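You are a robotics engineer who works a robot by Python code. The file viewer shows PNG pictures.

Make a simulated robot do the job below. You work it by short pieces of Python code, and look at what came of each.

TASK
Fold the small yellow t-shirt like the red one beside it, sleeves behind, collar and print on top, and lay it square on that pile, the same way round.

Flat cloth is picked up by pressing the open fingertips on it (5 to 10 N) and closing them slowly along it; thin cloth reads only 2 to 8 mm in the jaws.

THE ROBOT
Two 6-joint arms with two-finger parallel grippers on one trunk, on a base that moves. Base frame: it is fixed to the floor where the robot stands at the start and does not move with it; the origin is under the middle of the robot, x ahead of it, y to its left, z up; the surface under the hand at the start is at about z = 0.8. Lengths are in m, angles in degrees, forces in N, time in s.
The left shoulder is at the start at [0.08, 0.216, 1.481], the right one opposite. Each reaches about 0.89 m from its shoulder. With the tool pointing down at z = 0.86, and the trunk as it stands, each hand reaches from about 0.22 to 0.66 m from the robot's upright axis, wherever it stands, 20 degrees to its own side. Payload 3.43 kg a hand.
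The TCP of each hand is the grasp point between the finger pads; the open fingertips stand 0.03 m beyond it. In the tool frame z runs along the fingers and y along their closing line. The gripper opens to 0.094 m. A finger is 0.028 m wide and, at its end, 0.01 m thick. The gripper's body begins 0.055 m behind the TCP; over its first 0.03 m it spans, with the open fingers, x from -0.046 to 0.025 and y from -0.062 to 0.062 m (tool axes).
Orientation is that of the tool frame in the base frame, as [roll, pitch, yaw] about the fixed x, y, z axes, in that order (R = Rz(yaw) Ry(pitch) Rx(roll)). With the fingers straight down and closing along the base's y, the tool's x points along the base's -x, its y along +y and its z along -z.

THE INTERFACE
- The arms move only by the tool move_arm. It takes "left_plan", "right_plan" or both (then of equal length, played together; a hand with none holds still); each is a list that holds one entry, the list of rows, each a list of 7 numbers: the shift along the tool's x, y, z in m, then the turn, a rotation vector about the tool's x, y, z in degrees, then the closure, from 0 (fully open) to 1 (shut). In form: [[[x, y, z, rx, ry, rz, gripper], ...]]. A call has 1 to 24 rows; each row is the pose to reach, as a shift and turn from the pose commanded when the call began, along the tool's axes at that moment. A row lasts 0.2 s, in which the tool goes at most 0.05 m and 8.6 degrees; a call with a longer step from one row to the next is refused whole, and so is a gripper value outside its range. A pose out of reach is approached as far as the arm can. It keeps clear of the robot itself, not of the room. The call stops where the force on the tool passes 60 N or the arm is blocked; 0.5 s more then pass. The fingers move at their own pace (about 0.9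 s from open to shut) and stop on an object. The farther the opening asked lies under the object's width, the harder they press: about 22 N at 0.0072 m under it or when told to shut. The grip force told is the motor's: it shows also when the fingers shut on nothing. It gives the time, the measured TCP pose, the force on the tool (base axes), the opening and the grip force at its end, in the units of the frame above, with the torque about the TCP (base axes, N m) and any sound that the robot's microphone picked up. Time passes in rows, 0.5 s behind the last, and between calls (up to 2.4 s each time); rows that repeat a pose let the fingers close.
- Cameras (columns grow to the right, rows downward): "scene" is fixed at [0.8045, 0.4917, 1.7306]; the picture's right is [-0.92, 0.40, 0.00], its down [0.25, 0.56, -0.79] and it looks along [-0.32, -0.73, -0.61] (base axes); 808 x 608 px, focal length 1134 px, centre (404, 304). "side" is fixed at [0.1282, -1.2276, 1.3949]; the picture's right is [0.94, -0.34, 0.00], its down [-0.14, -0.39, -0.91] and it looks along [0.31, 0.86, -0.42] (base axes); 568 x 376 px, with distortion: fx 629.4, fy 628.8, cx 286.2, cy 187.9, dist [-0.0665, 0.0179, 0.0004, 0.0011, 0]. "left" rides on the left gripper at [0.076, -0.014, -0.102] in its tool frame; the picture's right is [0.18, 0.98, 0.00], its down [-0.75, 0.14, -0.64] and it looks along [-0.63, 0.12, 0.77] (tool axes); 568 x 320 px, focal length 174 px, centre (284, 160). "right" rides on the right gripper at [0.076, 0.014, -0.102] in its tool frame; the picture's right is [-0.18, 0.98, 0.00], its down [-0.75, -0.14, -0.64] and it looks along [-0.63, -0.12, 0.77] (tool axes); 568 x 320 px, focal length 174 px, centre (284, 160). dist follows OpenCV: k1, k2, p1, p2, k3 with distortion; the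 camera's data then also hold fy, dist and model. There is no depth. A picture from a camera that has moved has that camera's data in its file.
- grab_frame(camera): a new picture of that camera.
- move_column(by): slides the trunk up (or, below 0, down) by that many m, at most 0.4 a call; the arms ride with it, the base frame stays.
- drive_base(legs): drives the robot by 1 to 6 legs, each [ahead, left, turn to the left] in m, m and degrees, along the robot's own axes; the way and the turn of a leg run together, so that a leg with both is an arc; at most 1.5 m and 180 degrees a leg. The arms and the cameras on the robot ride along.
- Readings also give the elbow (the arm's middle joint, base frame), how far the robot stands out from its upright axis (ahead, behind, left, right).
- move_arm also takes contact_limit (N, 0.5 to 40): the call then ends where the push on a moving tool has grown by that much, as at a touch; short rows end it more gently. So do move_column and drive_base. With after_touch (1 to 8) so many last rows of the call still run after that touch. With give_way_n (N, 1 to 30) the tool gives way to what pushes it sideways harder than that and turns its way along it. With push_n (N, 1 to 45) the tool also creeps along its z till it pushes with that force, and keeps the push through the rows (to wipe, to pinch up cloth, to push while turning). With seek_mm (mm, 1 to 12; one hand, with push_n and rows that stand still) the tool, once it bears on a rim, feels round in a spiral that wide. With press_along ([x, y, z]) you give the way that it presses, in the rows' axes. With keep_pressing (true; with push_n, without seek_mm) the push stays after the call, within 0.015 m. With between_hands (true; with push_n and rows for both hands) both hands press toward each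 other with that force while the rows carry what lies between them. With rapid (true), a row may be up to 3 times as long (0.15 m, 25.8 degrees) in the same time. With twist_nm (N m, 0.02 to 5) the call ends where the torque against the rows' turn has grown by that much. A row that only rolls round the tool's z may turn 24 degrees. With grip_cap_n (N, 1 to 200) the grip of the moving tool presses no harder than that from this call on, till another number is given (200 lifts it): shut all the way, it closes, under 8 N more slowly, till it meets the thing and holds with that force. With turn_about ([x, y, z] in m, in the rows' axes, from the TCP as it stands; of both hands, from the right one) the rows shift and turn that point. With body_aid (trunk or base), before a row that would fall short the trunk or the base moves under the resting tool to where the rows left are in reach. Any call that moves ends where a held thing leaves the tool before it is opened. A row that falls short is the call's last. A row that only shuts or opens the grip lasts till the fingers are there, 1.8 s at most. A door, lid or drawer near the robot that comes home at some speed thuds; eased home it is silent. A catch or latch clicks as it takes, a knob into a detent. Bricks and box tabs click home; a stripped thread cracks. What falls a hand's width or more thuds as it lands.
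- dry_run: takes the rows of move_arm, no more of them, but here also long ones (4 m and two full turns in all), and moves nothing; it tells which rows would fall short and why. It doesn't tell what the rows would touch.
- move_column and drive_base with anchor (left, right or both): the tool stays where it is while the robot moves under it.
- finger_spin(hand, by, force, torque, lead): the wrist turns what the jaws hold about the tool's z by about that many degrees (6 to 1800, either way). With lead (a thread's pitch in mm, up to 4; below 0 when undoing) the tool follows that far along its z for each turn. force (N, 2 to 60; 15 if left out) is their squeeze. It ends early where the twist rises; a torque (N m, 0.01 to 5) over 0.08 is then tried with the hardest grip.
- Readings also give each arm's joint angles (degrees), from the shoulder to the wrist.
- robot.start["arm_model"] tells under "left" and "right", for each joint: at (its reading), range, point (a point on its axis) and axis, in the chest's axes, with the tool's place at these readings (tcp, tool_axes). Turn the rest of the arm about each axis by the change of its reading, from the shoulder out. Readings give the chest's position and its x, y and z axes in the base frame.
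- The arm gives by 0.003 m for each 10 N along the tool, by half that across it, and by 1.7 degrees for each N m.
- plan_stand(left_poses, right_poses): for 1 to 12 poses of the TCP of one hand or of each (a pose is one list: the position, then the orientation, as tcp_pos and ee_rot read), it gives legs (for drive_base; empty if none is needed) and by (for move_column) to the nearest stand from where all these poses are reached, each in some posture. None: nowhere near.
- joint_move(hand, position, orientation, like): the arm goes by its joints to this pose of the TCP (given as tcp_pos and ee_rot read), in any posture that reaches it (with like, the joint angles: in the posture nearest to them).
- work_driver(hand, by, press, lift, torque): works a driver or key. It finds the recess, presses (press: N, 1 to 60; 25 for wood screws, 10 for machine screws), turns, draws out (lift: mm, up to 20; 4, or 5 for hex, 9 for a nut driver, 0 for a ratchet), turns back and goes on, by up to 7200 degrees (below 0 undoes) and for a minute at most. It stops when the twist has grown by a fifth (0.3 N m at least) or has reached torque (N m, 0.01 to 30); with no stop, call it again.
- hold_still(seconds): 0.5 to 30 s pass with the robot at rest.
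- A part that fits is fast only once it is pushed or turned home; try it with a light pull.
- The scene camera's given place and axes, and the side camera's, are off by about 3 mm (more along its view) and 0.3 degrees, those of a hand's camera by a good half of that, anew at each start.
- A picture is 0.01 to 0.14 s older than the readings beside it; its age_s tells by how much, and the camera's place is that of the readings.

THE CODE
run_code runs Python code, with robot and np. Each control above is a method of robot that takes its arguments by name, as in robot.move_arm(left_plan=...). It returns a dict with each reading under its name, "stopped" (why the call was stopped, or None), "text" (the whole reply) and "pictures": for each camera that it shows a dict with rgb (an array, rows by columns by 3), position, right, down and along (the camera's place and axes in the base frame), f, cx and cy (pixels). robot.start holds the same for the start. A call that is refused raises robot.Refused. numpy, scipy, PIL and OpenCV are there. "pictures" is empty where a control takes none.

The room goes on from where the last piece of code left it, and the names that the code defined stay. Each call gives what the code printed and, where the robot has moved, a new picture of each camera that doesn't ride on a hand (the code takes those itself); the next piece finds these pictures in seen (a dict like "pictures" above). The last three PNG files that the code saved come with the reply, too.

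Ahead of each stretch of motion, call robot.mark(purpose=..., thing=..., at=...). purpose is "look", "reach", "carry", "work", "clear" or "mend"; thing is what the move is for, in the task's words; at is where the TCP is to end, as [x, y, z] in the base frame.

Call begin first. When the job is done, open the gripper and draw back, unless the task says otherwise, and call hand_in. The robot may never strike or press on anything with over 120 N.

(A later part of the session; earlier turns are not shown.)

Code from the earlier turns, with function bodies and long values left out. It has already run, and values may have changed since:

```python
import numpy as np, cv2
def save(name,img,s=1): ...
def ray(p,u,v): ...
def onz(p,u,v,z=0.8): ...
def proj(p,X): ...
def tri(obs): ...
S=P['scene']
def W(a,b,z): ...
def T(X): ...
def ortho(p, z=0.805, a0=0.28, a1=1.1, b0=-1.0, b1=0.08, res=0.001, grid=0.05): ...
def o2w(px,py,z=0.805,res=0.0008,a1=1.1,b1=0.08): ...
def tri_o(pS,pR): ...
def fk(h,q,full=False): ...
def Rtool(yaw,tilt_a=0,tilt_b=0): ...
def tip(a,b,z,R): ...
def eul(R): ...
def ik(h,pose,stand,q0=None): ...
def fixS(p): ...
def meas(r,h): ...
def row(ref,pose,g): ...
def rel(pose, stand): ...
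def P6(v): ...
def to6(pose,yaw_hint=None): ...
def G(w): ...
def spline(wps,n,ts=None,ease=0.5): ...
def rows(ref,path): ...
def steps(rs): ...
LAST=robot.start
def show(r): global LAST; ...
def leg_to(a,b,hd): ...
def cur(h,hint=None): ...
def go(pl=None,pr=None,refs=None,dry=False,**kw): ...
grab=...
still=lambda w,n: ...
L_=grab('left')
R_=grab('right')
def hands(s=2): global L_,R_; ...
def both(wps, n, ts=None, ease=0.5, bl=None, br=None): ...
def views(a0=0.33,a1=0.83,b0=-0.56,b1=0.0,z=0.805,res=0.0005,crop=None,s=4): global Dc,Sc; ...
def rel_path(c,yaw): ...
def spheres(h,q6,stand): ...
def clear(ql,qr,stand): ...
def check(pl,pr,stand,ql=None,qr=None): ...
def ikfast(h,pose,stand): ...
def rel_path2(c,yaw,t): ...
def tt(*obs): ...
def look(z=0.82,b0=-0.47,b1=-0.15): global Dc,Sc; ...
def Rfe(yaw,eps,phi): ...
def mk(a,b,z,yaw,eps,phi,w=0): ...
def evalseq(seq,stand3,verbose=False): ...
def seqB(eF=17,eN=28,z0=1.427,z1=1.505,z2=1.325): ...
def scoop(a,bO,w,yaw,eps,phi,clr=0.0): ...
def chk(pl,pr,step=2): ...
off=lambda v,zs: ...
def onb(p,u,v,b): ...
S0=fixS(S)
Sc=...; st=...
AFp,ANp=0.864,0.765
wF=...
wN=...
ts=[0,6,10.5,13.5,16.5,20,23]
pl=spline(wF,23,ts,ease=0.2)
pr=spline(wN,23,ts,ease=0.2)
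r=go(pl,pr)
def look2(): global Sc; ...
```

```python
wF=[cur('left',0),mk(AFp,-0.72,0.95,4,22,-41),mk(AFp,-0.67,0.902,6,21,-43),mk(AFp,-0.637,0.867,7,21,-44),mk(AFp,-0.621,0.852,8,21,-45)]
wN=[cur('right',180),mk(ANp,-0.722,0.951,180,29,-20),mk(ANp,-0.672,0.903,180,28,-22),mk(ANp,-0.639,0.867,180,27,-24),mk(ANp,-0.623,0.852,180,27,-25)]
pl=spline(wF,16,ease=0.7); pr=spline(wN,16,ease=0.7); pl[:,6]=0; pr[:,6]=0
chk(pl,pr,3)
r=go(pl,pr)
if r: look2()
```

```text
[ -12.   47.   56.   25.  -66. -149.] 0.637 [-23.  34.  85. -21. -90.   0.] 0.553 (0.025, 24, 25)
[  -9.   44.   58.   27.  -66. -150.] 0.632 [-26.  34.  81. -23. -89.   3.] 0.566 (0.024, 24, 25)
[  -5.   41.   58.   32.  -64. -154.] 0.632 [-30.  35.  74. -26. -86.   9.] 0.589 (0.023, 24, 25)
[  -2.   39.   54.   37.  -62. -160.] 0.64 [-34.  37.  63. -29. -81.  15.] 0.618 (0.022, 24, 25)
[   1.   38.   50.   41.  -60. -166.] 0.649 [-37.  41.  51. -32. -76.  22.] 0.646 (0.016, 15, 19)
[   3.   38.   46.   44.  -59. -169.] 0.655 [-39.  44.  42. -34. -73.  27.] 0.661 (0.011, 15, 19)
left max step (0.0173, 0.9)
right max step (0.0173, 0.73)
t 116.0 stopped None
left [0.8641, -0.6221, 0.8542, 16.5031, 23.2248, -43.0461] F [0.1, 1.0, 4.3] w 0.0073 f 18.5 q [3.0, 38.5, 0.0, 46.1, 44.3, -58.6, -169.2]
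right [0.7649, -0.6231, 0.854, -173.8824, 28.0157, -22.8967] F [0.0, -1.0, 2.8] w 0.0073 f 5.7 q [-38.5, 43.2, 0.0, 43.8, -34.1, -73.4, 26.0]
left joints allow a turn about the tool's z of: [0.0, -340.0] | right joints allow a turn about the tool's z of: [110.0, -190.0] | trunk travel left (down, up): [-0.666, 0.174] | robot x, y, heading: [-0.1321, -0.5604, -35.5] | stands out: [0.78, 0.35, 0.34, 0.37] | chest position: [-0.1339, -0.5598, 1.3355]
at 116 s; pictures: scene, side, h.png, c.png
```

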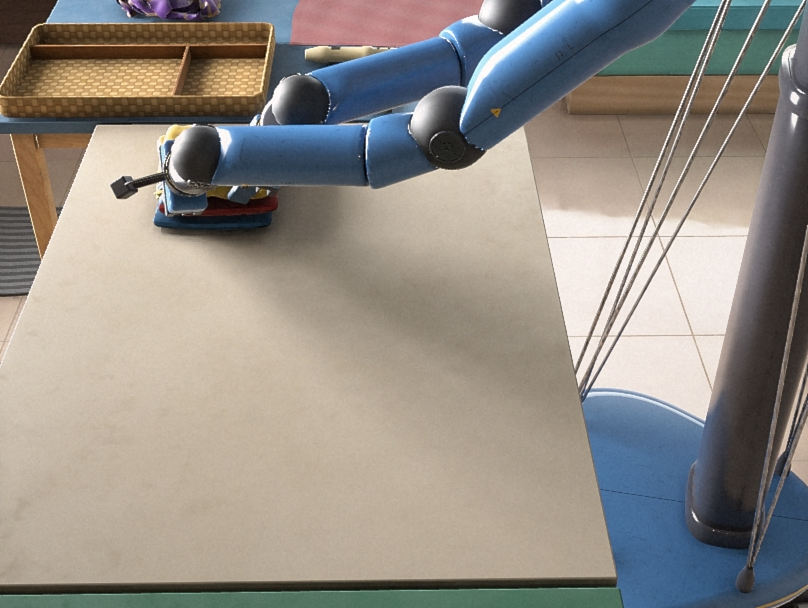

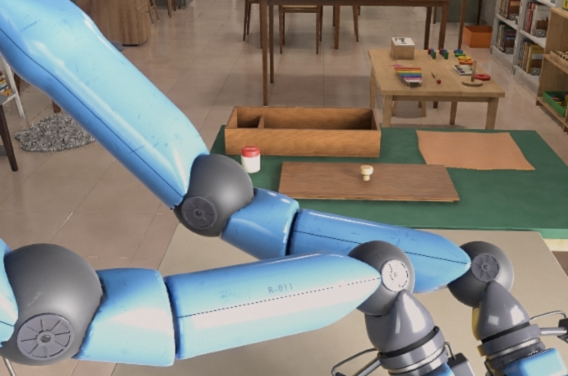

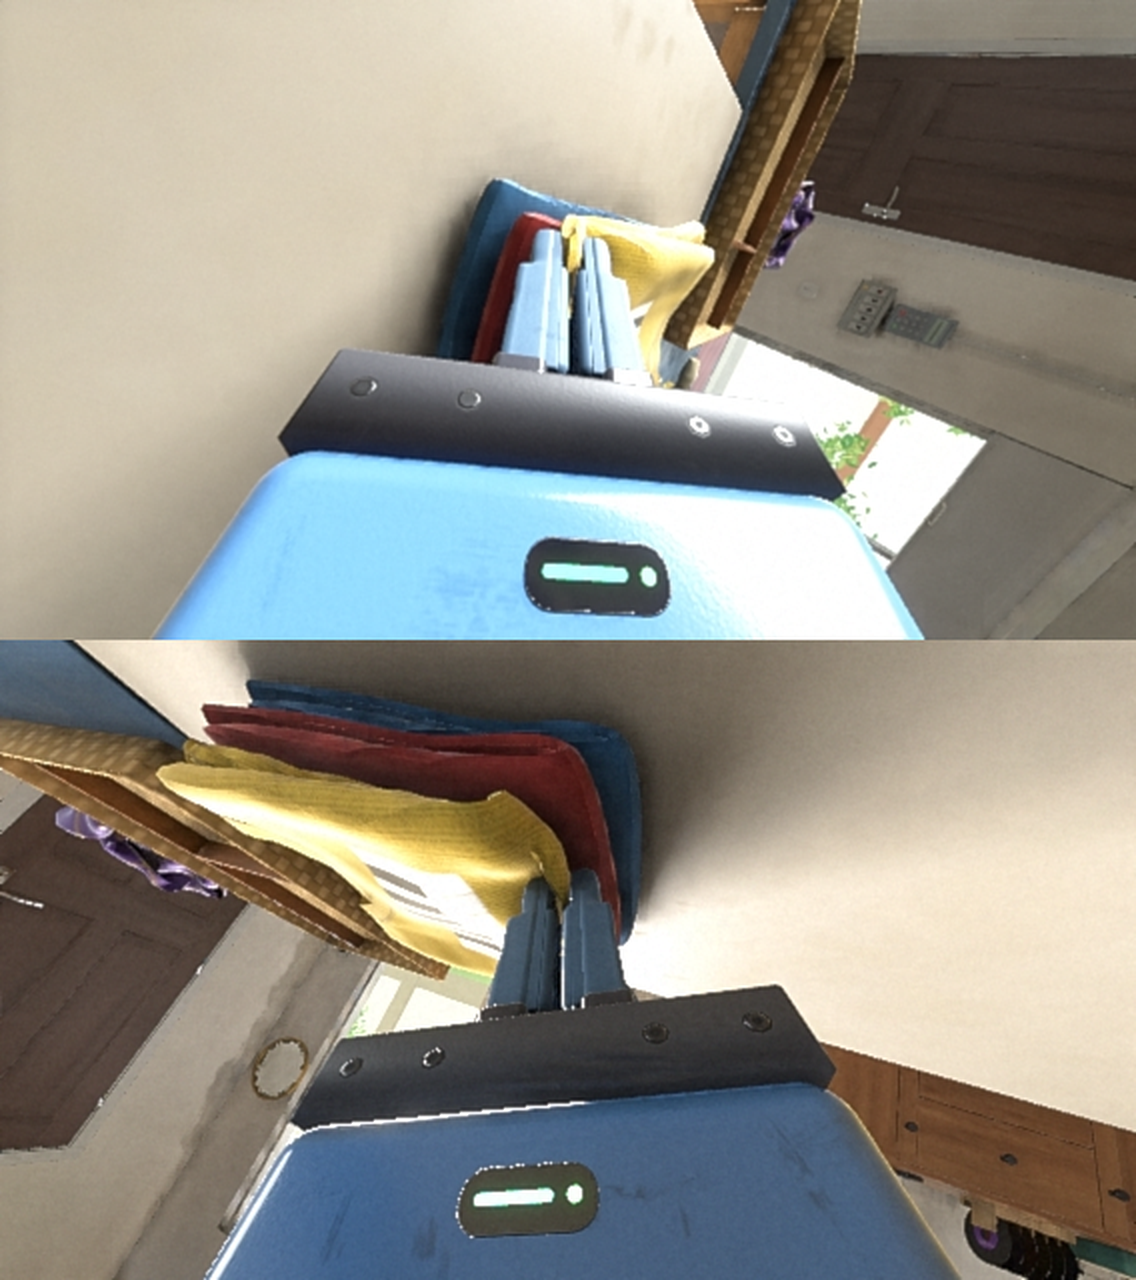

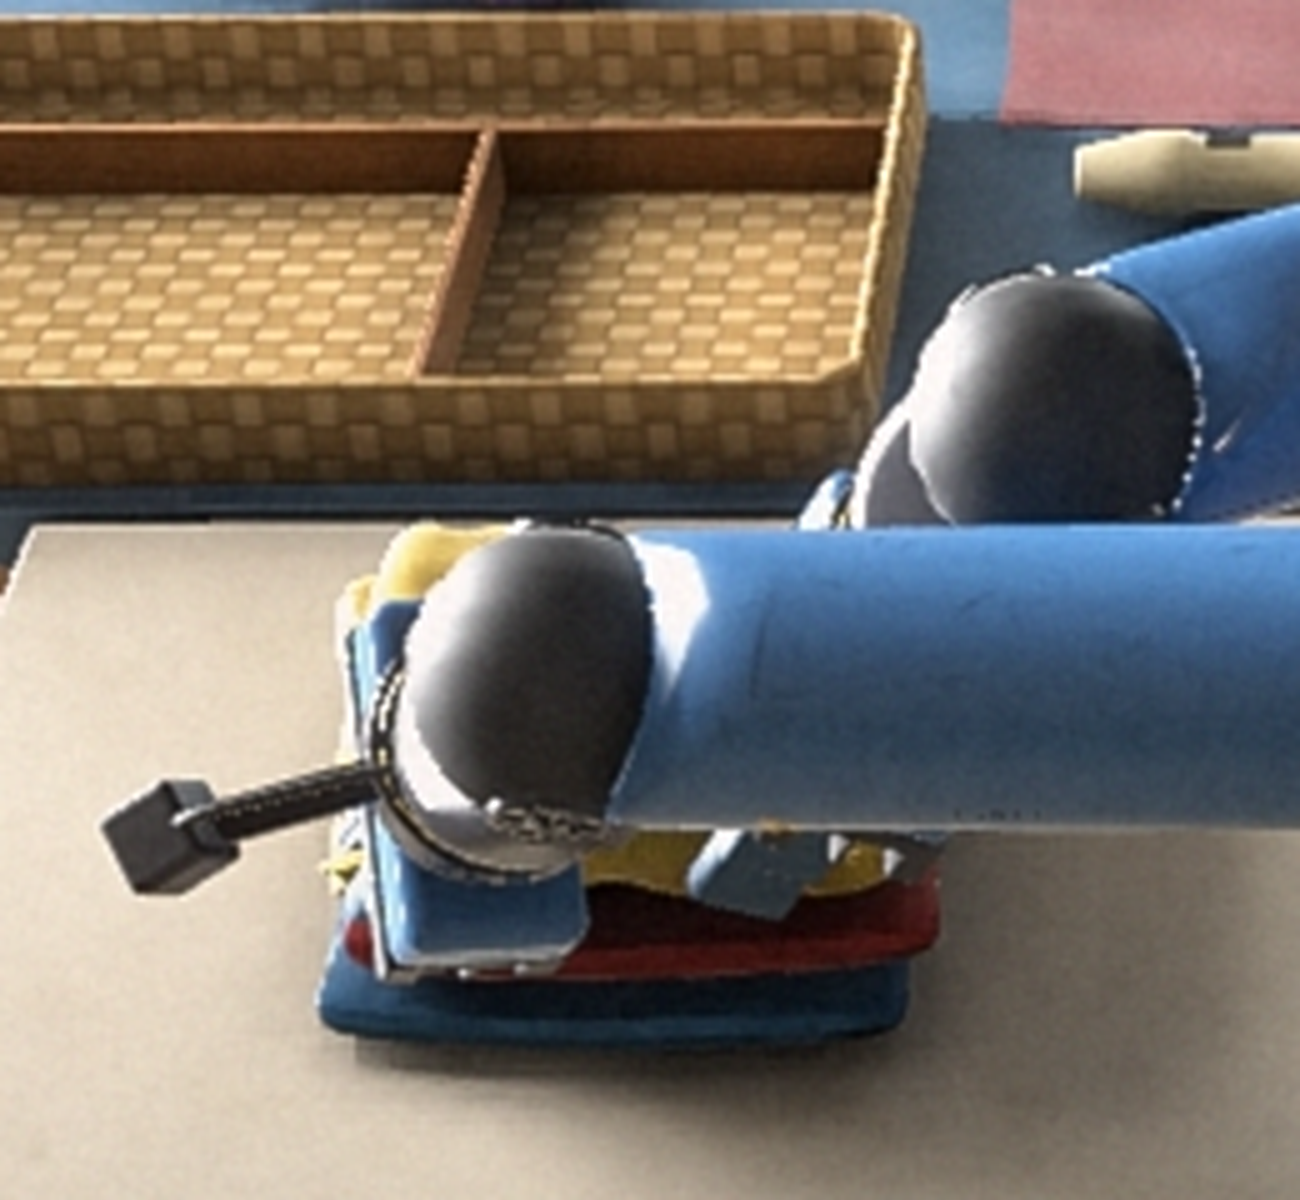

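```python
for n,(u,v),z in [('far nose',(325,868),0.86),('far side',(340,750),0.85),('far hem',(340,590),0.845),('far shoulder',(400,535),0.865),('red far',(347,935),0.83),('red near',(940,930),0.83)]:
    print(n,T(onz(Sc,90+u/5,20+v/5,z)).round(3))
for n,(u,v),z in [('near shoulder',(158,772-640),0.86),('near hem',(187,745-640),0.845),('near mid',(350,785-640),0.853),('ear',(497,792-640),0.853),('red sh',(205,727-640),0.832),('red nose',(560,748-640),0.828),('neck near',(240,835-640),0.86),('print',(325,847-640),0.858),('print',(455,877-640),0.858)]:
    print(n,T(onz(R_,u/2,v/2,z)).round(3))
for n,(u,v),z in [('far nose',(565,217),0.855),('far hem',(702,224),0.845),('far sh',(712,250),0.865),('red',(528,213),0.828)]:
    print(n,T(onz(L_,u/2,v/2,z)).round(3))
print(tt((Sc,90+400/5,20+535/5),(L_,712/2,250/2)),tt((Sc,90+340/5,20+590/5),(L_,702/2,224/2)))
save('z.png',np.hstack([cv2.resize(L_['rgb'][70:210,200:380],None,fx=5,fy=5,interpolation=cv2.INTER_CUBIC),cv2.resize(R_['rgb'][10:185,60:340],None,fx=4,fy=4,interpolation=cv2.INTER_CUBIC)]))
```

```text
far nose [ 0.88  -0.612  0.86 ]
far side [ 0.89  -0.694  0.85 ]
far hem [ 0.907 -0.798  0.845]
far shoulder [ 0.886 -0.797  0.865]
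red far [ 0.88  -0.624  0.83 ]
red near [ 0.708 -0.625  0.83 ]
near shoulder [ 0.721 -0.819  0.86 ]
near hem [ 0.718 -0.807  0.845]
near mid [ 0.718 -0.702  0.853]
ear [ 0.711 -0.637  0.853]
red sh [ 0.718 -0.809  0.832]
red nose [ 0.714 -0.626  0.828]
neck near [ 0.765 -0.829  0.86 ]
print [ 0.76  -0.757  0.858]
print [ 0.76  -0.676  0.858]
far nose [ 0.882 -0.61   0.855]
far hem [ 0.905 -0.801  0.845]
far sh [ 0.888 -0.786  0.865]
red [ 0.878 -0.618  0.828]
(array([ 0.888 , -0.808 ,  0.8591]), array([0.0001, 0.0001])) (array([ 0.905 , -0.7919,  0.8483]), array([0.0005, 0.0005]))
at 116 s; pictures: none, as the robot has not moved
```

```python
b0=-0.622
rowsF=[(b0,0.8575,8,21,-45,0.016),(b0,0.8615,8,21,-45,0.027),(b0+0.001,0.862,8,21,-45,0.027),(b0+0.010,0.862,8,21,-43,0.027),(b0+0.022,0.863,9,21,-41,0.027),(b0+0.035,0.865,9,22,-38,0.027),(b0+0.047,0.872,10,22,-36,0.03),(b0+0.055,0.888,11,23,-34,0.035),(b0+0.058,0.91,12,24,-32,0.04)]
rowsN=[(b0-0.001,0.856,180,27,-25,0.016),(b0-0.001,0.8585,180,27,-25,0.027),(b0,0.859,180,27,-24,0.027),(b0+0.009,0.861,180,27,-22,0.027),(b0+0.021,0.864,180,27,-19,0.027),(b0+0.034,0.867,180,28,-15,0.027),(b0+0.046,0.875,180,28,-11,0.03),(b0+0.052,0.891,180,29,-8,0.035),(b0+0.052,0.912,180,30,-6,0.04)]
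da=[0,0,0,0,0,0,-0.003,-0.01,-0.022]
pl=np.array([mk(AFp+d,*x) for d,x in zip(da,rowsF)]); pr=np.array([mk(ANp+d,*x) for d,x in zip(da,rowsN)])
chk(pl,pr,1)
robot.mark(purpose='clear',thing='yellow t-shirt',at=P6(pl[-1])[0].tolist())
refs={h:(meas(LAST,h)[0]-np.array([0,0,0.001]),meas(LAST,h)[1]) for h in ('left','right')}
r=go(pl,pr,refs)
if r: look2()
```

```text
[   3.   38.   48.   44.  -60. -168.] 0.652 [-39.  44.  44. -34. -74.  26.] 0.659 (0.011, 15, 19)
[   3.   38.   49.   43.  -60. -167.] 0.65 [-39.  43.  44. -34. -74.  26.] 0.658 (0.011, 15, 19)
[   3.   38.   49.   43.  -60. -167.] 0.65 [-39.  43.  45. -33. -74.  25.] 0.656 (0.014, 15, 19)
[   4.   37.   51.   41.  -62. -166.] 0.647 [-39.  43.  46. -31. -74.  26.] 0.655 (0.015, 15, 19)
[   4.   37.   53.   38.  -63. -164.] 0.643 [-39.  43.  47. -29. -74.  26.] 0.653 (0.019, 15, 19)
[   5.   36.   56.   35.  -65. -163.] 0.635 [-39.  42.  50. -26. -74.  26.] 0.647 (0.022, 24, 25)
[   5.   35.   60.   32.  -68. -161.] 0.627 [-39.  41.  54. -22. -75.  26.] 0.639 (0.024, 24, 37)
[   5.   33.   67.   29.  -71. -157.] 0.608 [-39.  38.  62. -19. -77.  25.] 0.622 (0.024, 24, 37)
[   4.   30.   75.   26.  -76. -153.] 0.584 [-39.  36.  70. -18. -81.  24.] 0.599 (0.024, 24, 37)
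left max step (0.0257, 3.16)
right max step (0.0243, 4.12)
t 118.4 stopped None
left [0.8423, -0.5623, 0.9094, 19.0321, 25.3123, -29.6613] F [-1.6, 0.3, 0.2] w 0.0403 f 0.0 q [4.1, 30.3, 0.0, 75.6, 25.3, -76.0, -152.2]
right [0.7431, -0.5685, 0.9111, -178.2649, 29.6521, -5.5691] F [1.2, -0.9, -1.3] w 0.0403 f 0.1 q [-38.8, 35.6, 0.0, 70.5, -17.9, -81.6, 23.5]
left joints allow a turn about the tool's z of: [20.0, -320.0] | right joints allow a turn about the tool's z of: [70.0, -190.0] | trunk travel left (down, up): [-0.666, 0.174] | robot x, y, heading: [-0.1321, -0.5604, -35.5] | stands out: [0.75, 0.35, 0.34, 0.37] | chest position: [-0.132, -0.5599, 1.3354]
at 118 s; pictures: scene, side, h.png, c.png
```

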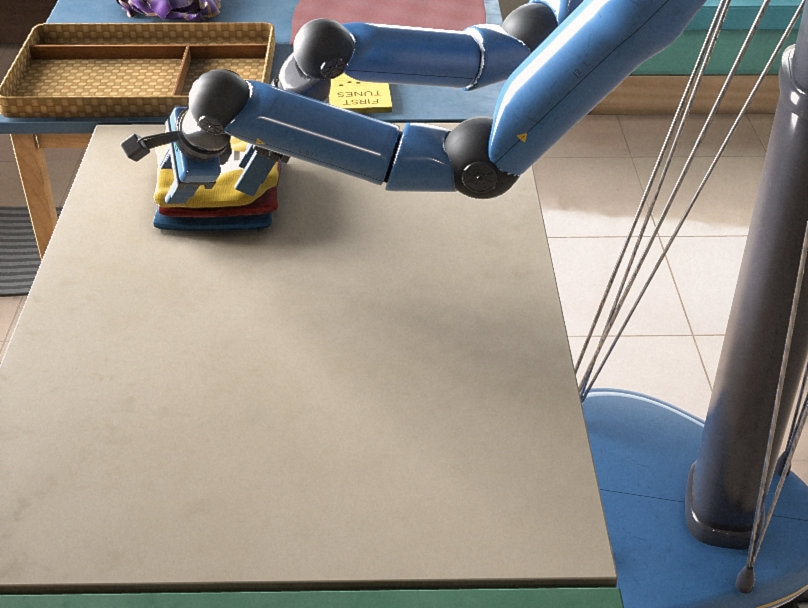

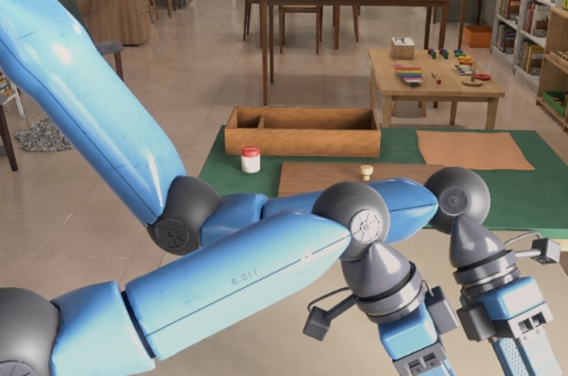

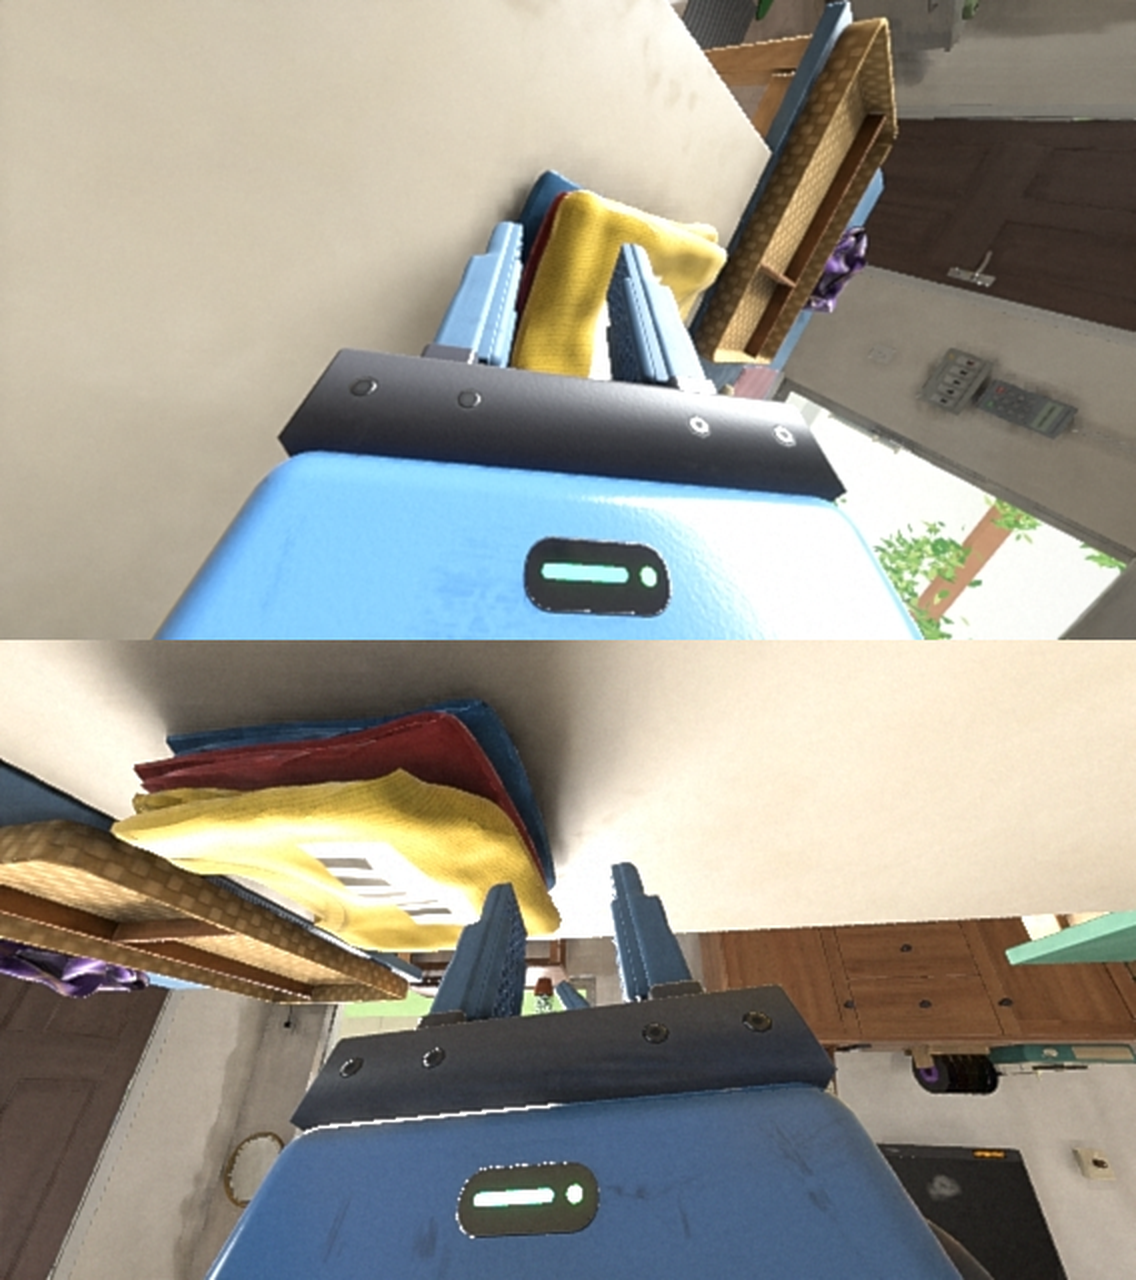

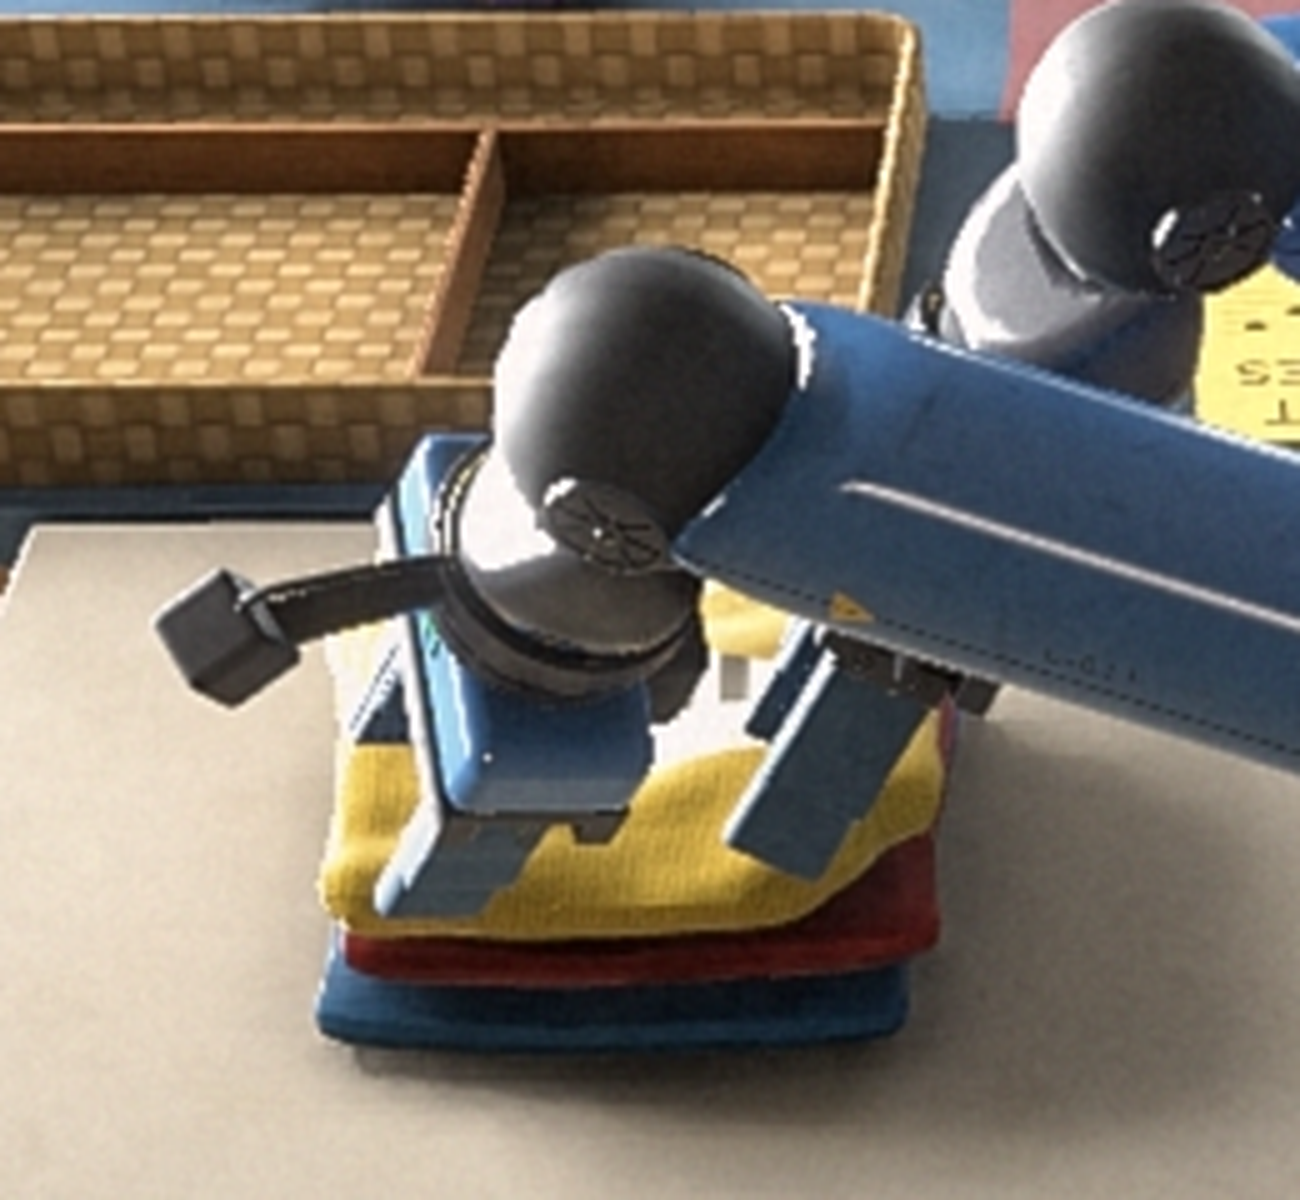

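```python
wF=[cur('left',0),mk(0.72,-0.49,0.955,22,28,-20,0.07),mk(0.58,-0.40,0.96,28,32,-10,0.094)]
wN=[cur('right',180),mk(0.67,-0.63,0.965,180,33,-1,0.07),mk(0.60,-0.72,0.985,180,38,0,0.094)]
pl=spline(wF,14,[0,1,2],ease=0.7); pr=spline(wN,14,[0,1,2],ease=0.7)
chk(pl,pr,2)
robot.mark(purpose='clear',thing='yellow t-shirt',at=P6(pl[-1])[0].tolist())
r=go(pl,pr)
if r:
    hands(); Sc=grab('scene'); save('final_crop.png',Sc['rgb'][105:245,130:310],8)
    save('final_top.png',np.hstack([ortho(S0,z=0.832,a0=0.66,a1=0.95,b0=-0.9,b1=-0.54,res=0.0005,grid=0.02),ortho(Sc,z=0.862,a0=0.66,a1=0.95,b0=-0.9,b1=-0.54,res=0.0005,grid=0.02)]))
```

```text
[   5.   27.   83.   23.  -80. -149.] 0.56 [-39.  33.  76. -17. -84.  23.] 0.581 (0.02, 24, 37)
[   5.   22.   94.   20.  -86. -145.] 0.517 [-38.  29.  87. -15. -88.  21.] 0.547 (0.025, 24, 37)
[   6.   16.  108.   16.  -93. -142.] 0.462 [-36.  24.  98. -13. -92.  19.] 0.503 (0.053, 25, 37)
[   7.    9.  120.   13.  -97. -141.] 0.405 [-34.  19. 109. -12. -95.  16.] 0.459 (0.084, 37, 37)
[   9.    1.  131.   11. -100. -142.] 0.354 [-31.  13. 117. -11. -96.  14.] 0.419 (0.133, 37, 37)
[  13.   -6.  138.   10. -100. -145.] 0.315 [-28.   9. 123.  -9. -96.  11.] 0.39 (0.18, 37, 37)
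[  15.  -10.  142.   10. -100. -147.] 0.295 [-26.   7. 126.  -8. -96.  10.] 0.375 (0.208, 37, 37)
left max step (0.0308, 2.19)
right max step (0.0219, 1.13)
t 122.1 stopped None
left [0.5795, -0.4015, 0.9598, 30.7662, 31.8667, -9.3183] F [-0.7, 1.5, 1.0] w 0.0936 f 0.0 q [14.3, -9.9, 0.0, 141.8, 10.0, -99.9, -146.6]
right [0.5992, -0.7199, 0.9846, 179.7385, 38.2014, 0.1646] F [1.7, 0.1, -0.6] w 0.0941 f 0.0 q [-25.2, 6.4, 0.0, 126.7, -7.8, -95.6, 9.8]
left joints allow a turn about the tool's z of: [20.0, -310.0] | right joints allow a turn about the tool's z of: [160.0, -180.0] | trunk travel left (down, up): [-0.666, 0.174] | robot x, y, heading: [-0.1321, -0.5603, -35.5] | stands out: [0.55, 0.35, 0.36, 0.37] | chest position: [-0.133, -0.5597, 1.3354]
at 122 s; pictures: scene, side, h.png, final_crop.png, final_top.png
```

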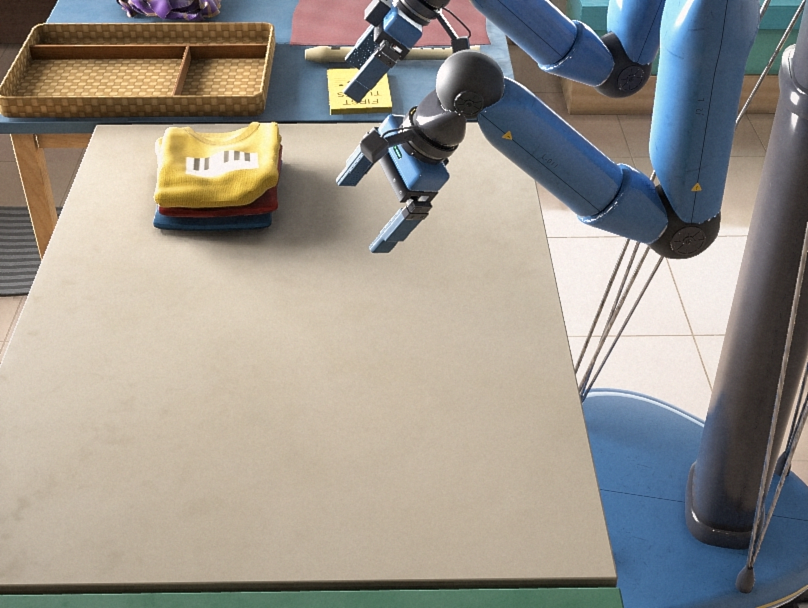

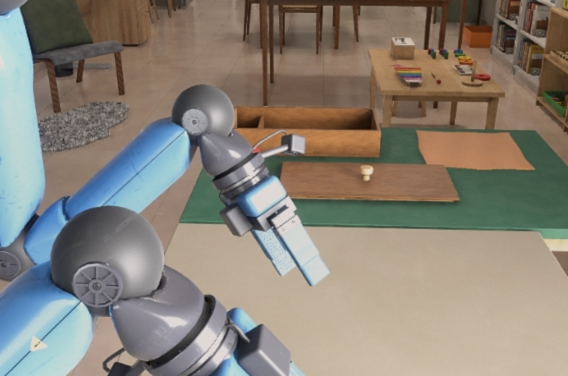

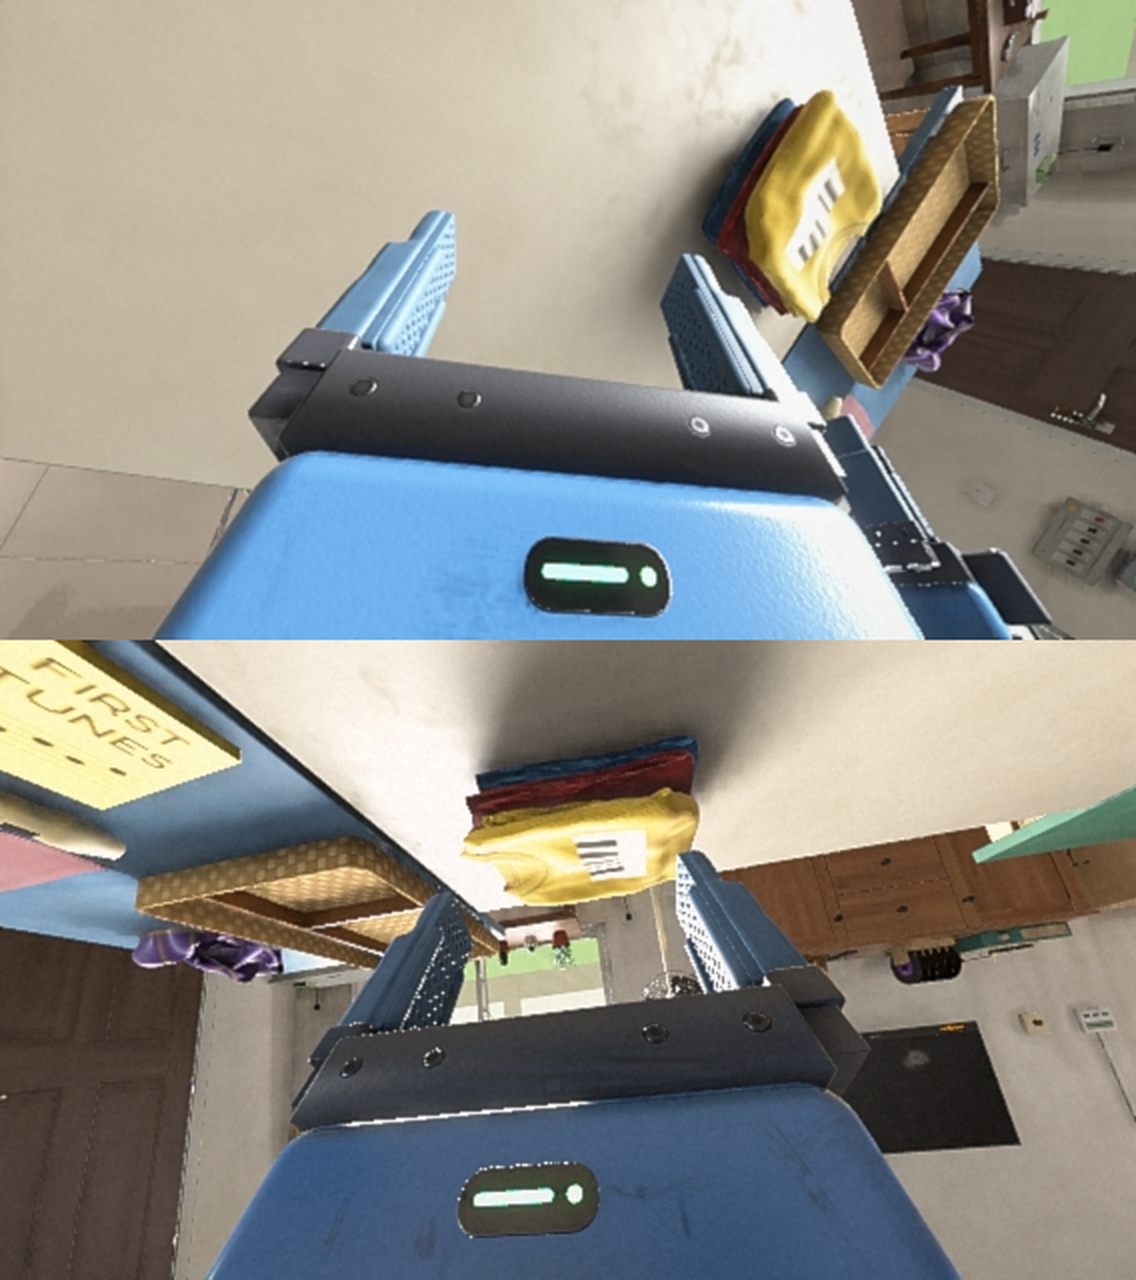

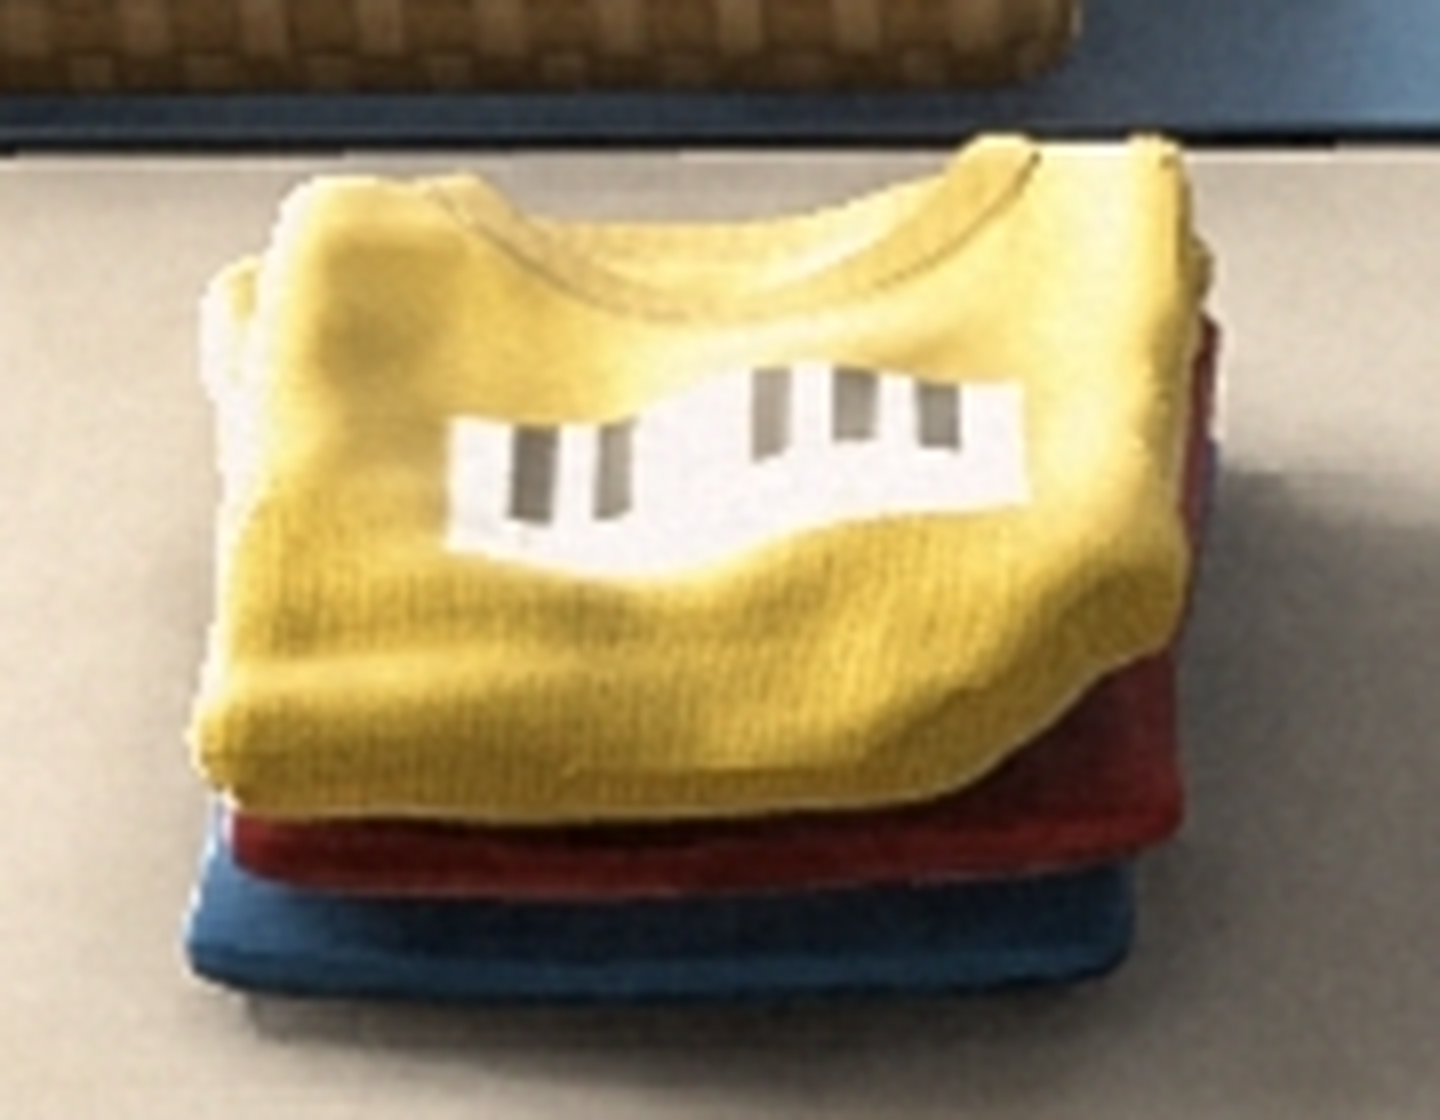

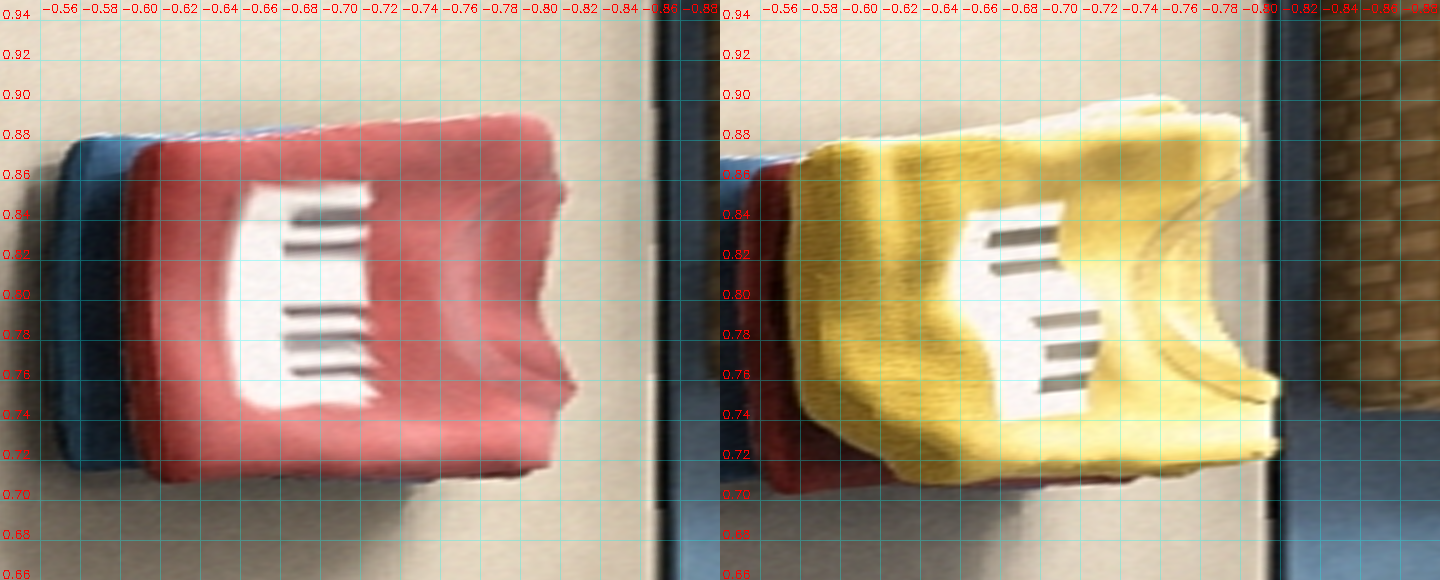

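```python
sc=lambda u,v:(Sc,130+u/8,105+v/8)
pts={'print top far':(sc(450,417),(R_,585/2,(876-640)/2),(L_,844/2,181/2)),
     'print top near':(sc(1020,381),(R_,572/2,(836-640)/2),(L_,800/2,268/2)),
     'print low near':(sc(1031,500),(R_,643/2,(829-640)/2),(L_,786/2,252/2)),
     'print low far':(sc(446,549),(R_,641/2,(875-640)/2),(L_,833/2,159/2)),
     'shoulder near':(sc(1160,137),(R_,461/2,(853-640)/2),(L_,818/2,320/2)),
     'shoulder far':(sc(315,180),(R_,505/2,(897-640)/2))}
Q={}
for n,o in pts.items(): Q[n]=tt(*o); print(n,*Q[n])
d=(Q['print top far'][0]+Q['print low far'][0]-Q['print top near'][0]-Q['print low near'][0]); print('print angle',np.degrees(np.arctan2(d[1],d[0])))
save('fin_r.png',R_['rgb'][35:145,215:365],8)
save('fin_top.png',ortho(R_,z=0.86,a0=0.66,a1=0.95,b0=-0.9,b1=-0.54,res=0.0005,grid=0.02))
dif=np.abs(cv2.GaussianBlur(Sc['rgb'],(5,5),0).astype(int)-cv2.GaussianBlur(S['rgb'],(5,5),0).astype(int)).max(2)
save('fin_diff.png',np.clip(dif*3,0,255).astype(np.uint8))
```

```text
print top far [ 0.855  -0.7188  0.8545] [0.0047 0.0024 0.0061]
print top near [ 0.7453 -0.7223  0.8628] [0.0017 0.0018 0.0016]
print low near [ 0.7347 -0.6613  0.875 ] [0.0018 0.0021 0.002 ]
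print low far [ 0.8418 -0.6557  0.8681] [0.0012 0.0026 0.0014]
shoulder near [ 0.726  -0.8205  0.8651] [0.0046 0.0064 0.0019]
shoulder far [ 0.8951 -0.8356  0.8436] [0.0007 0.0007]
print angle 2.403531898382179
at 122 s; pictures: fin_r.png, fin_top.png, fin_diff.png
```

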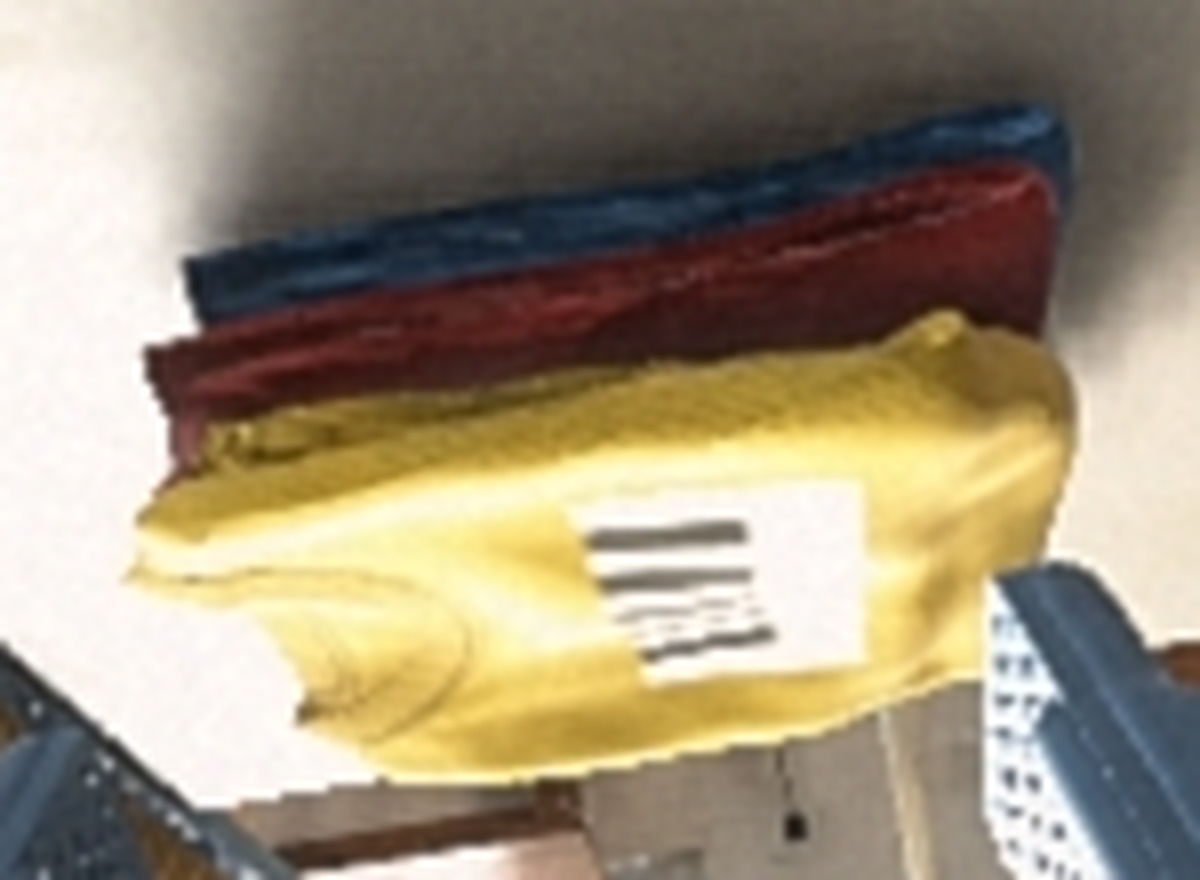

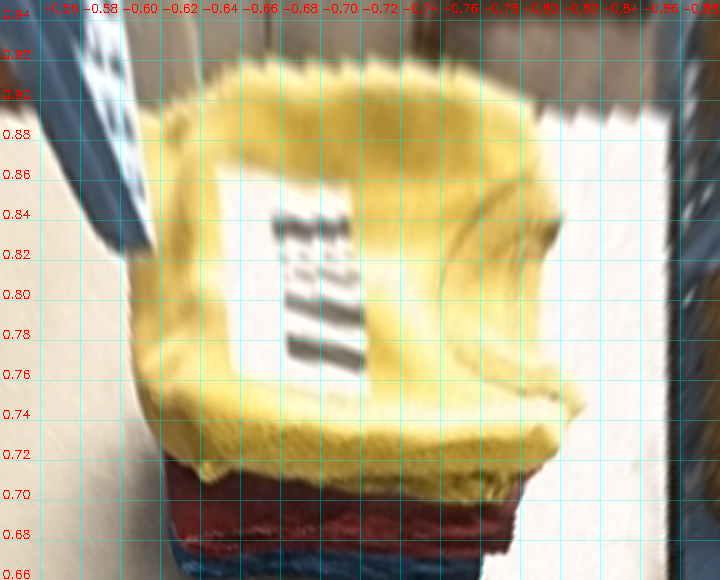

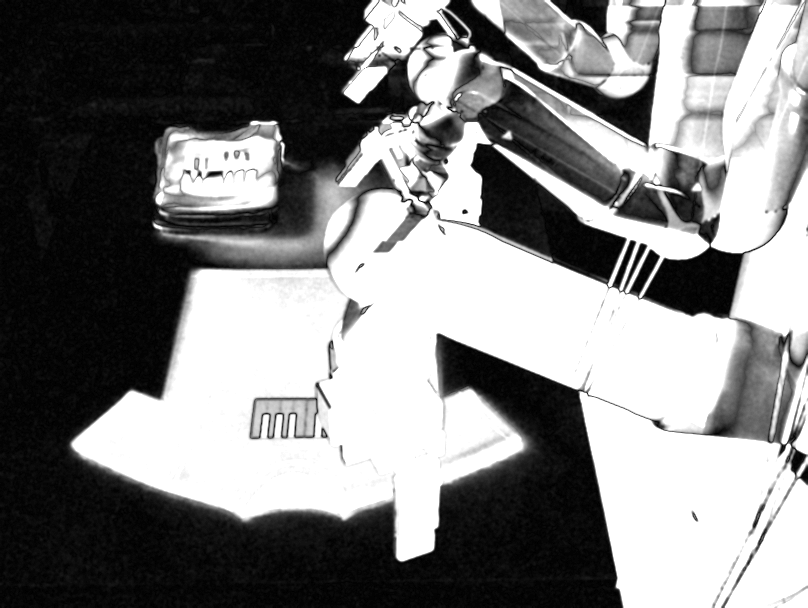

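Request:
hand_in()

```text
Handed in.
```

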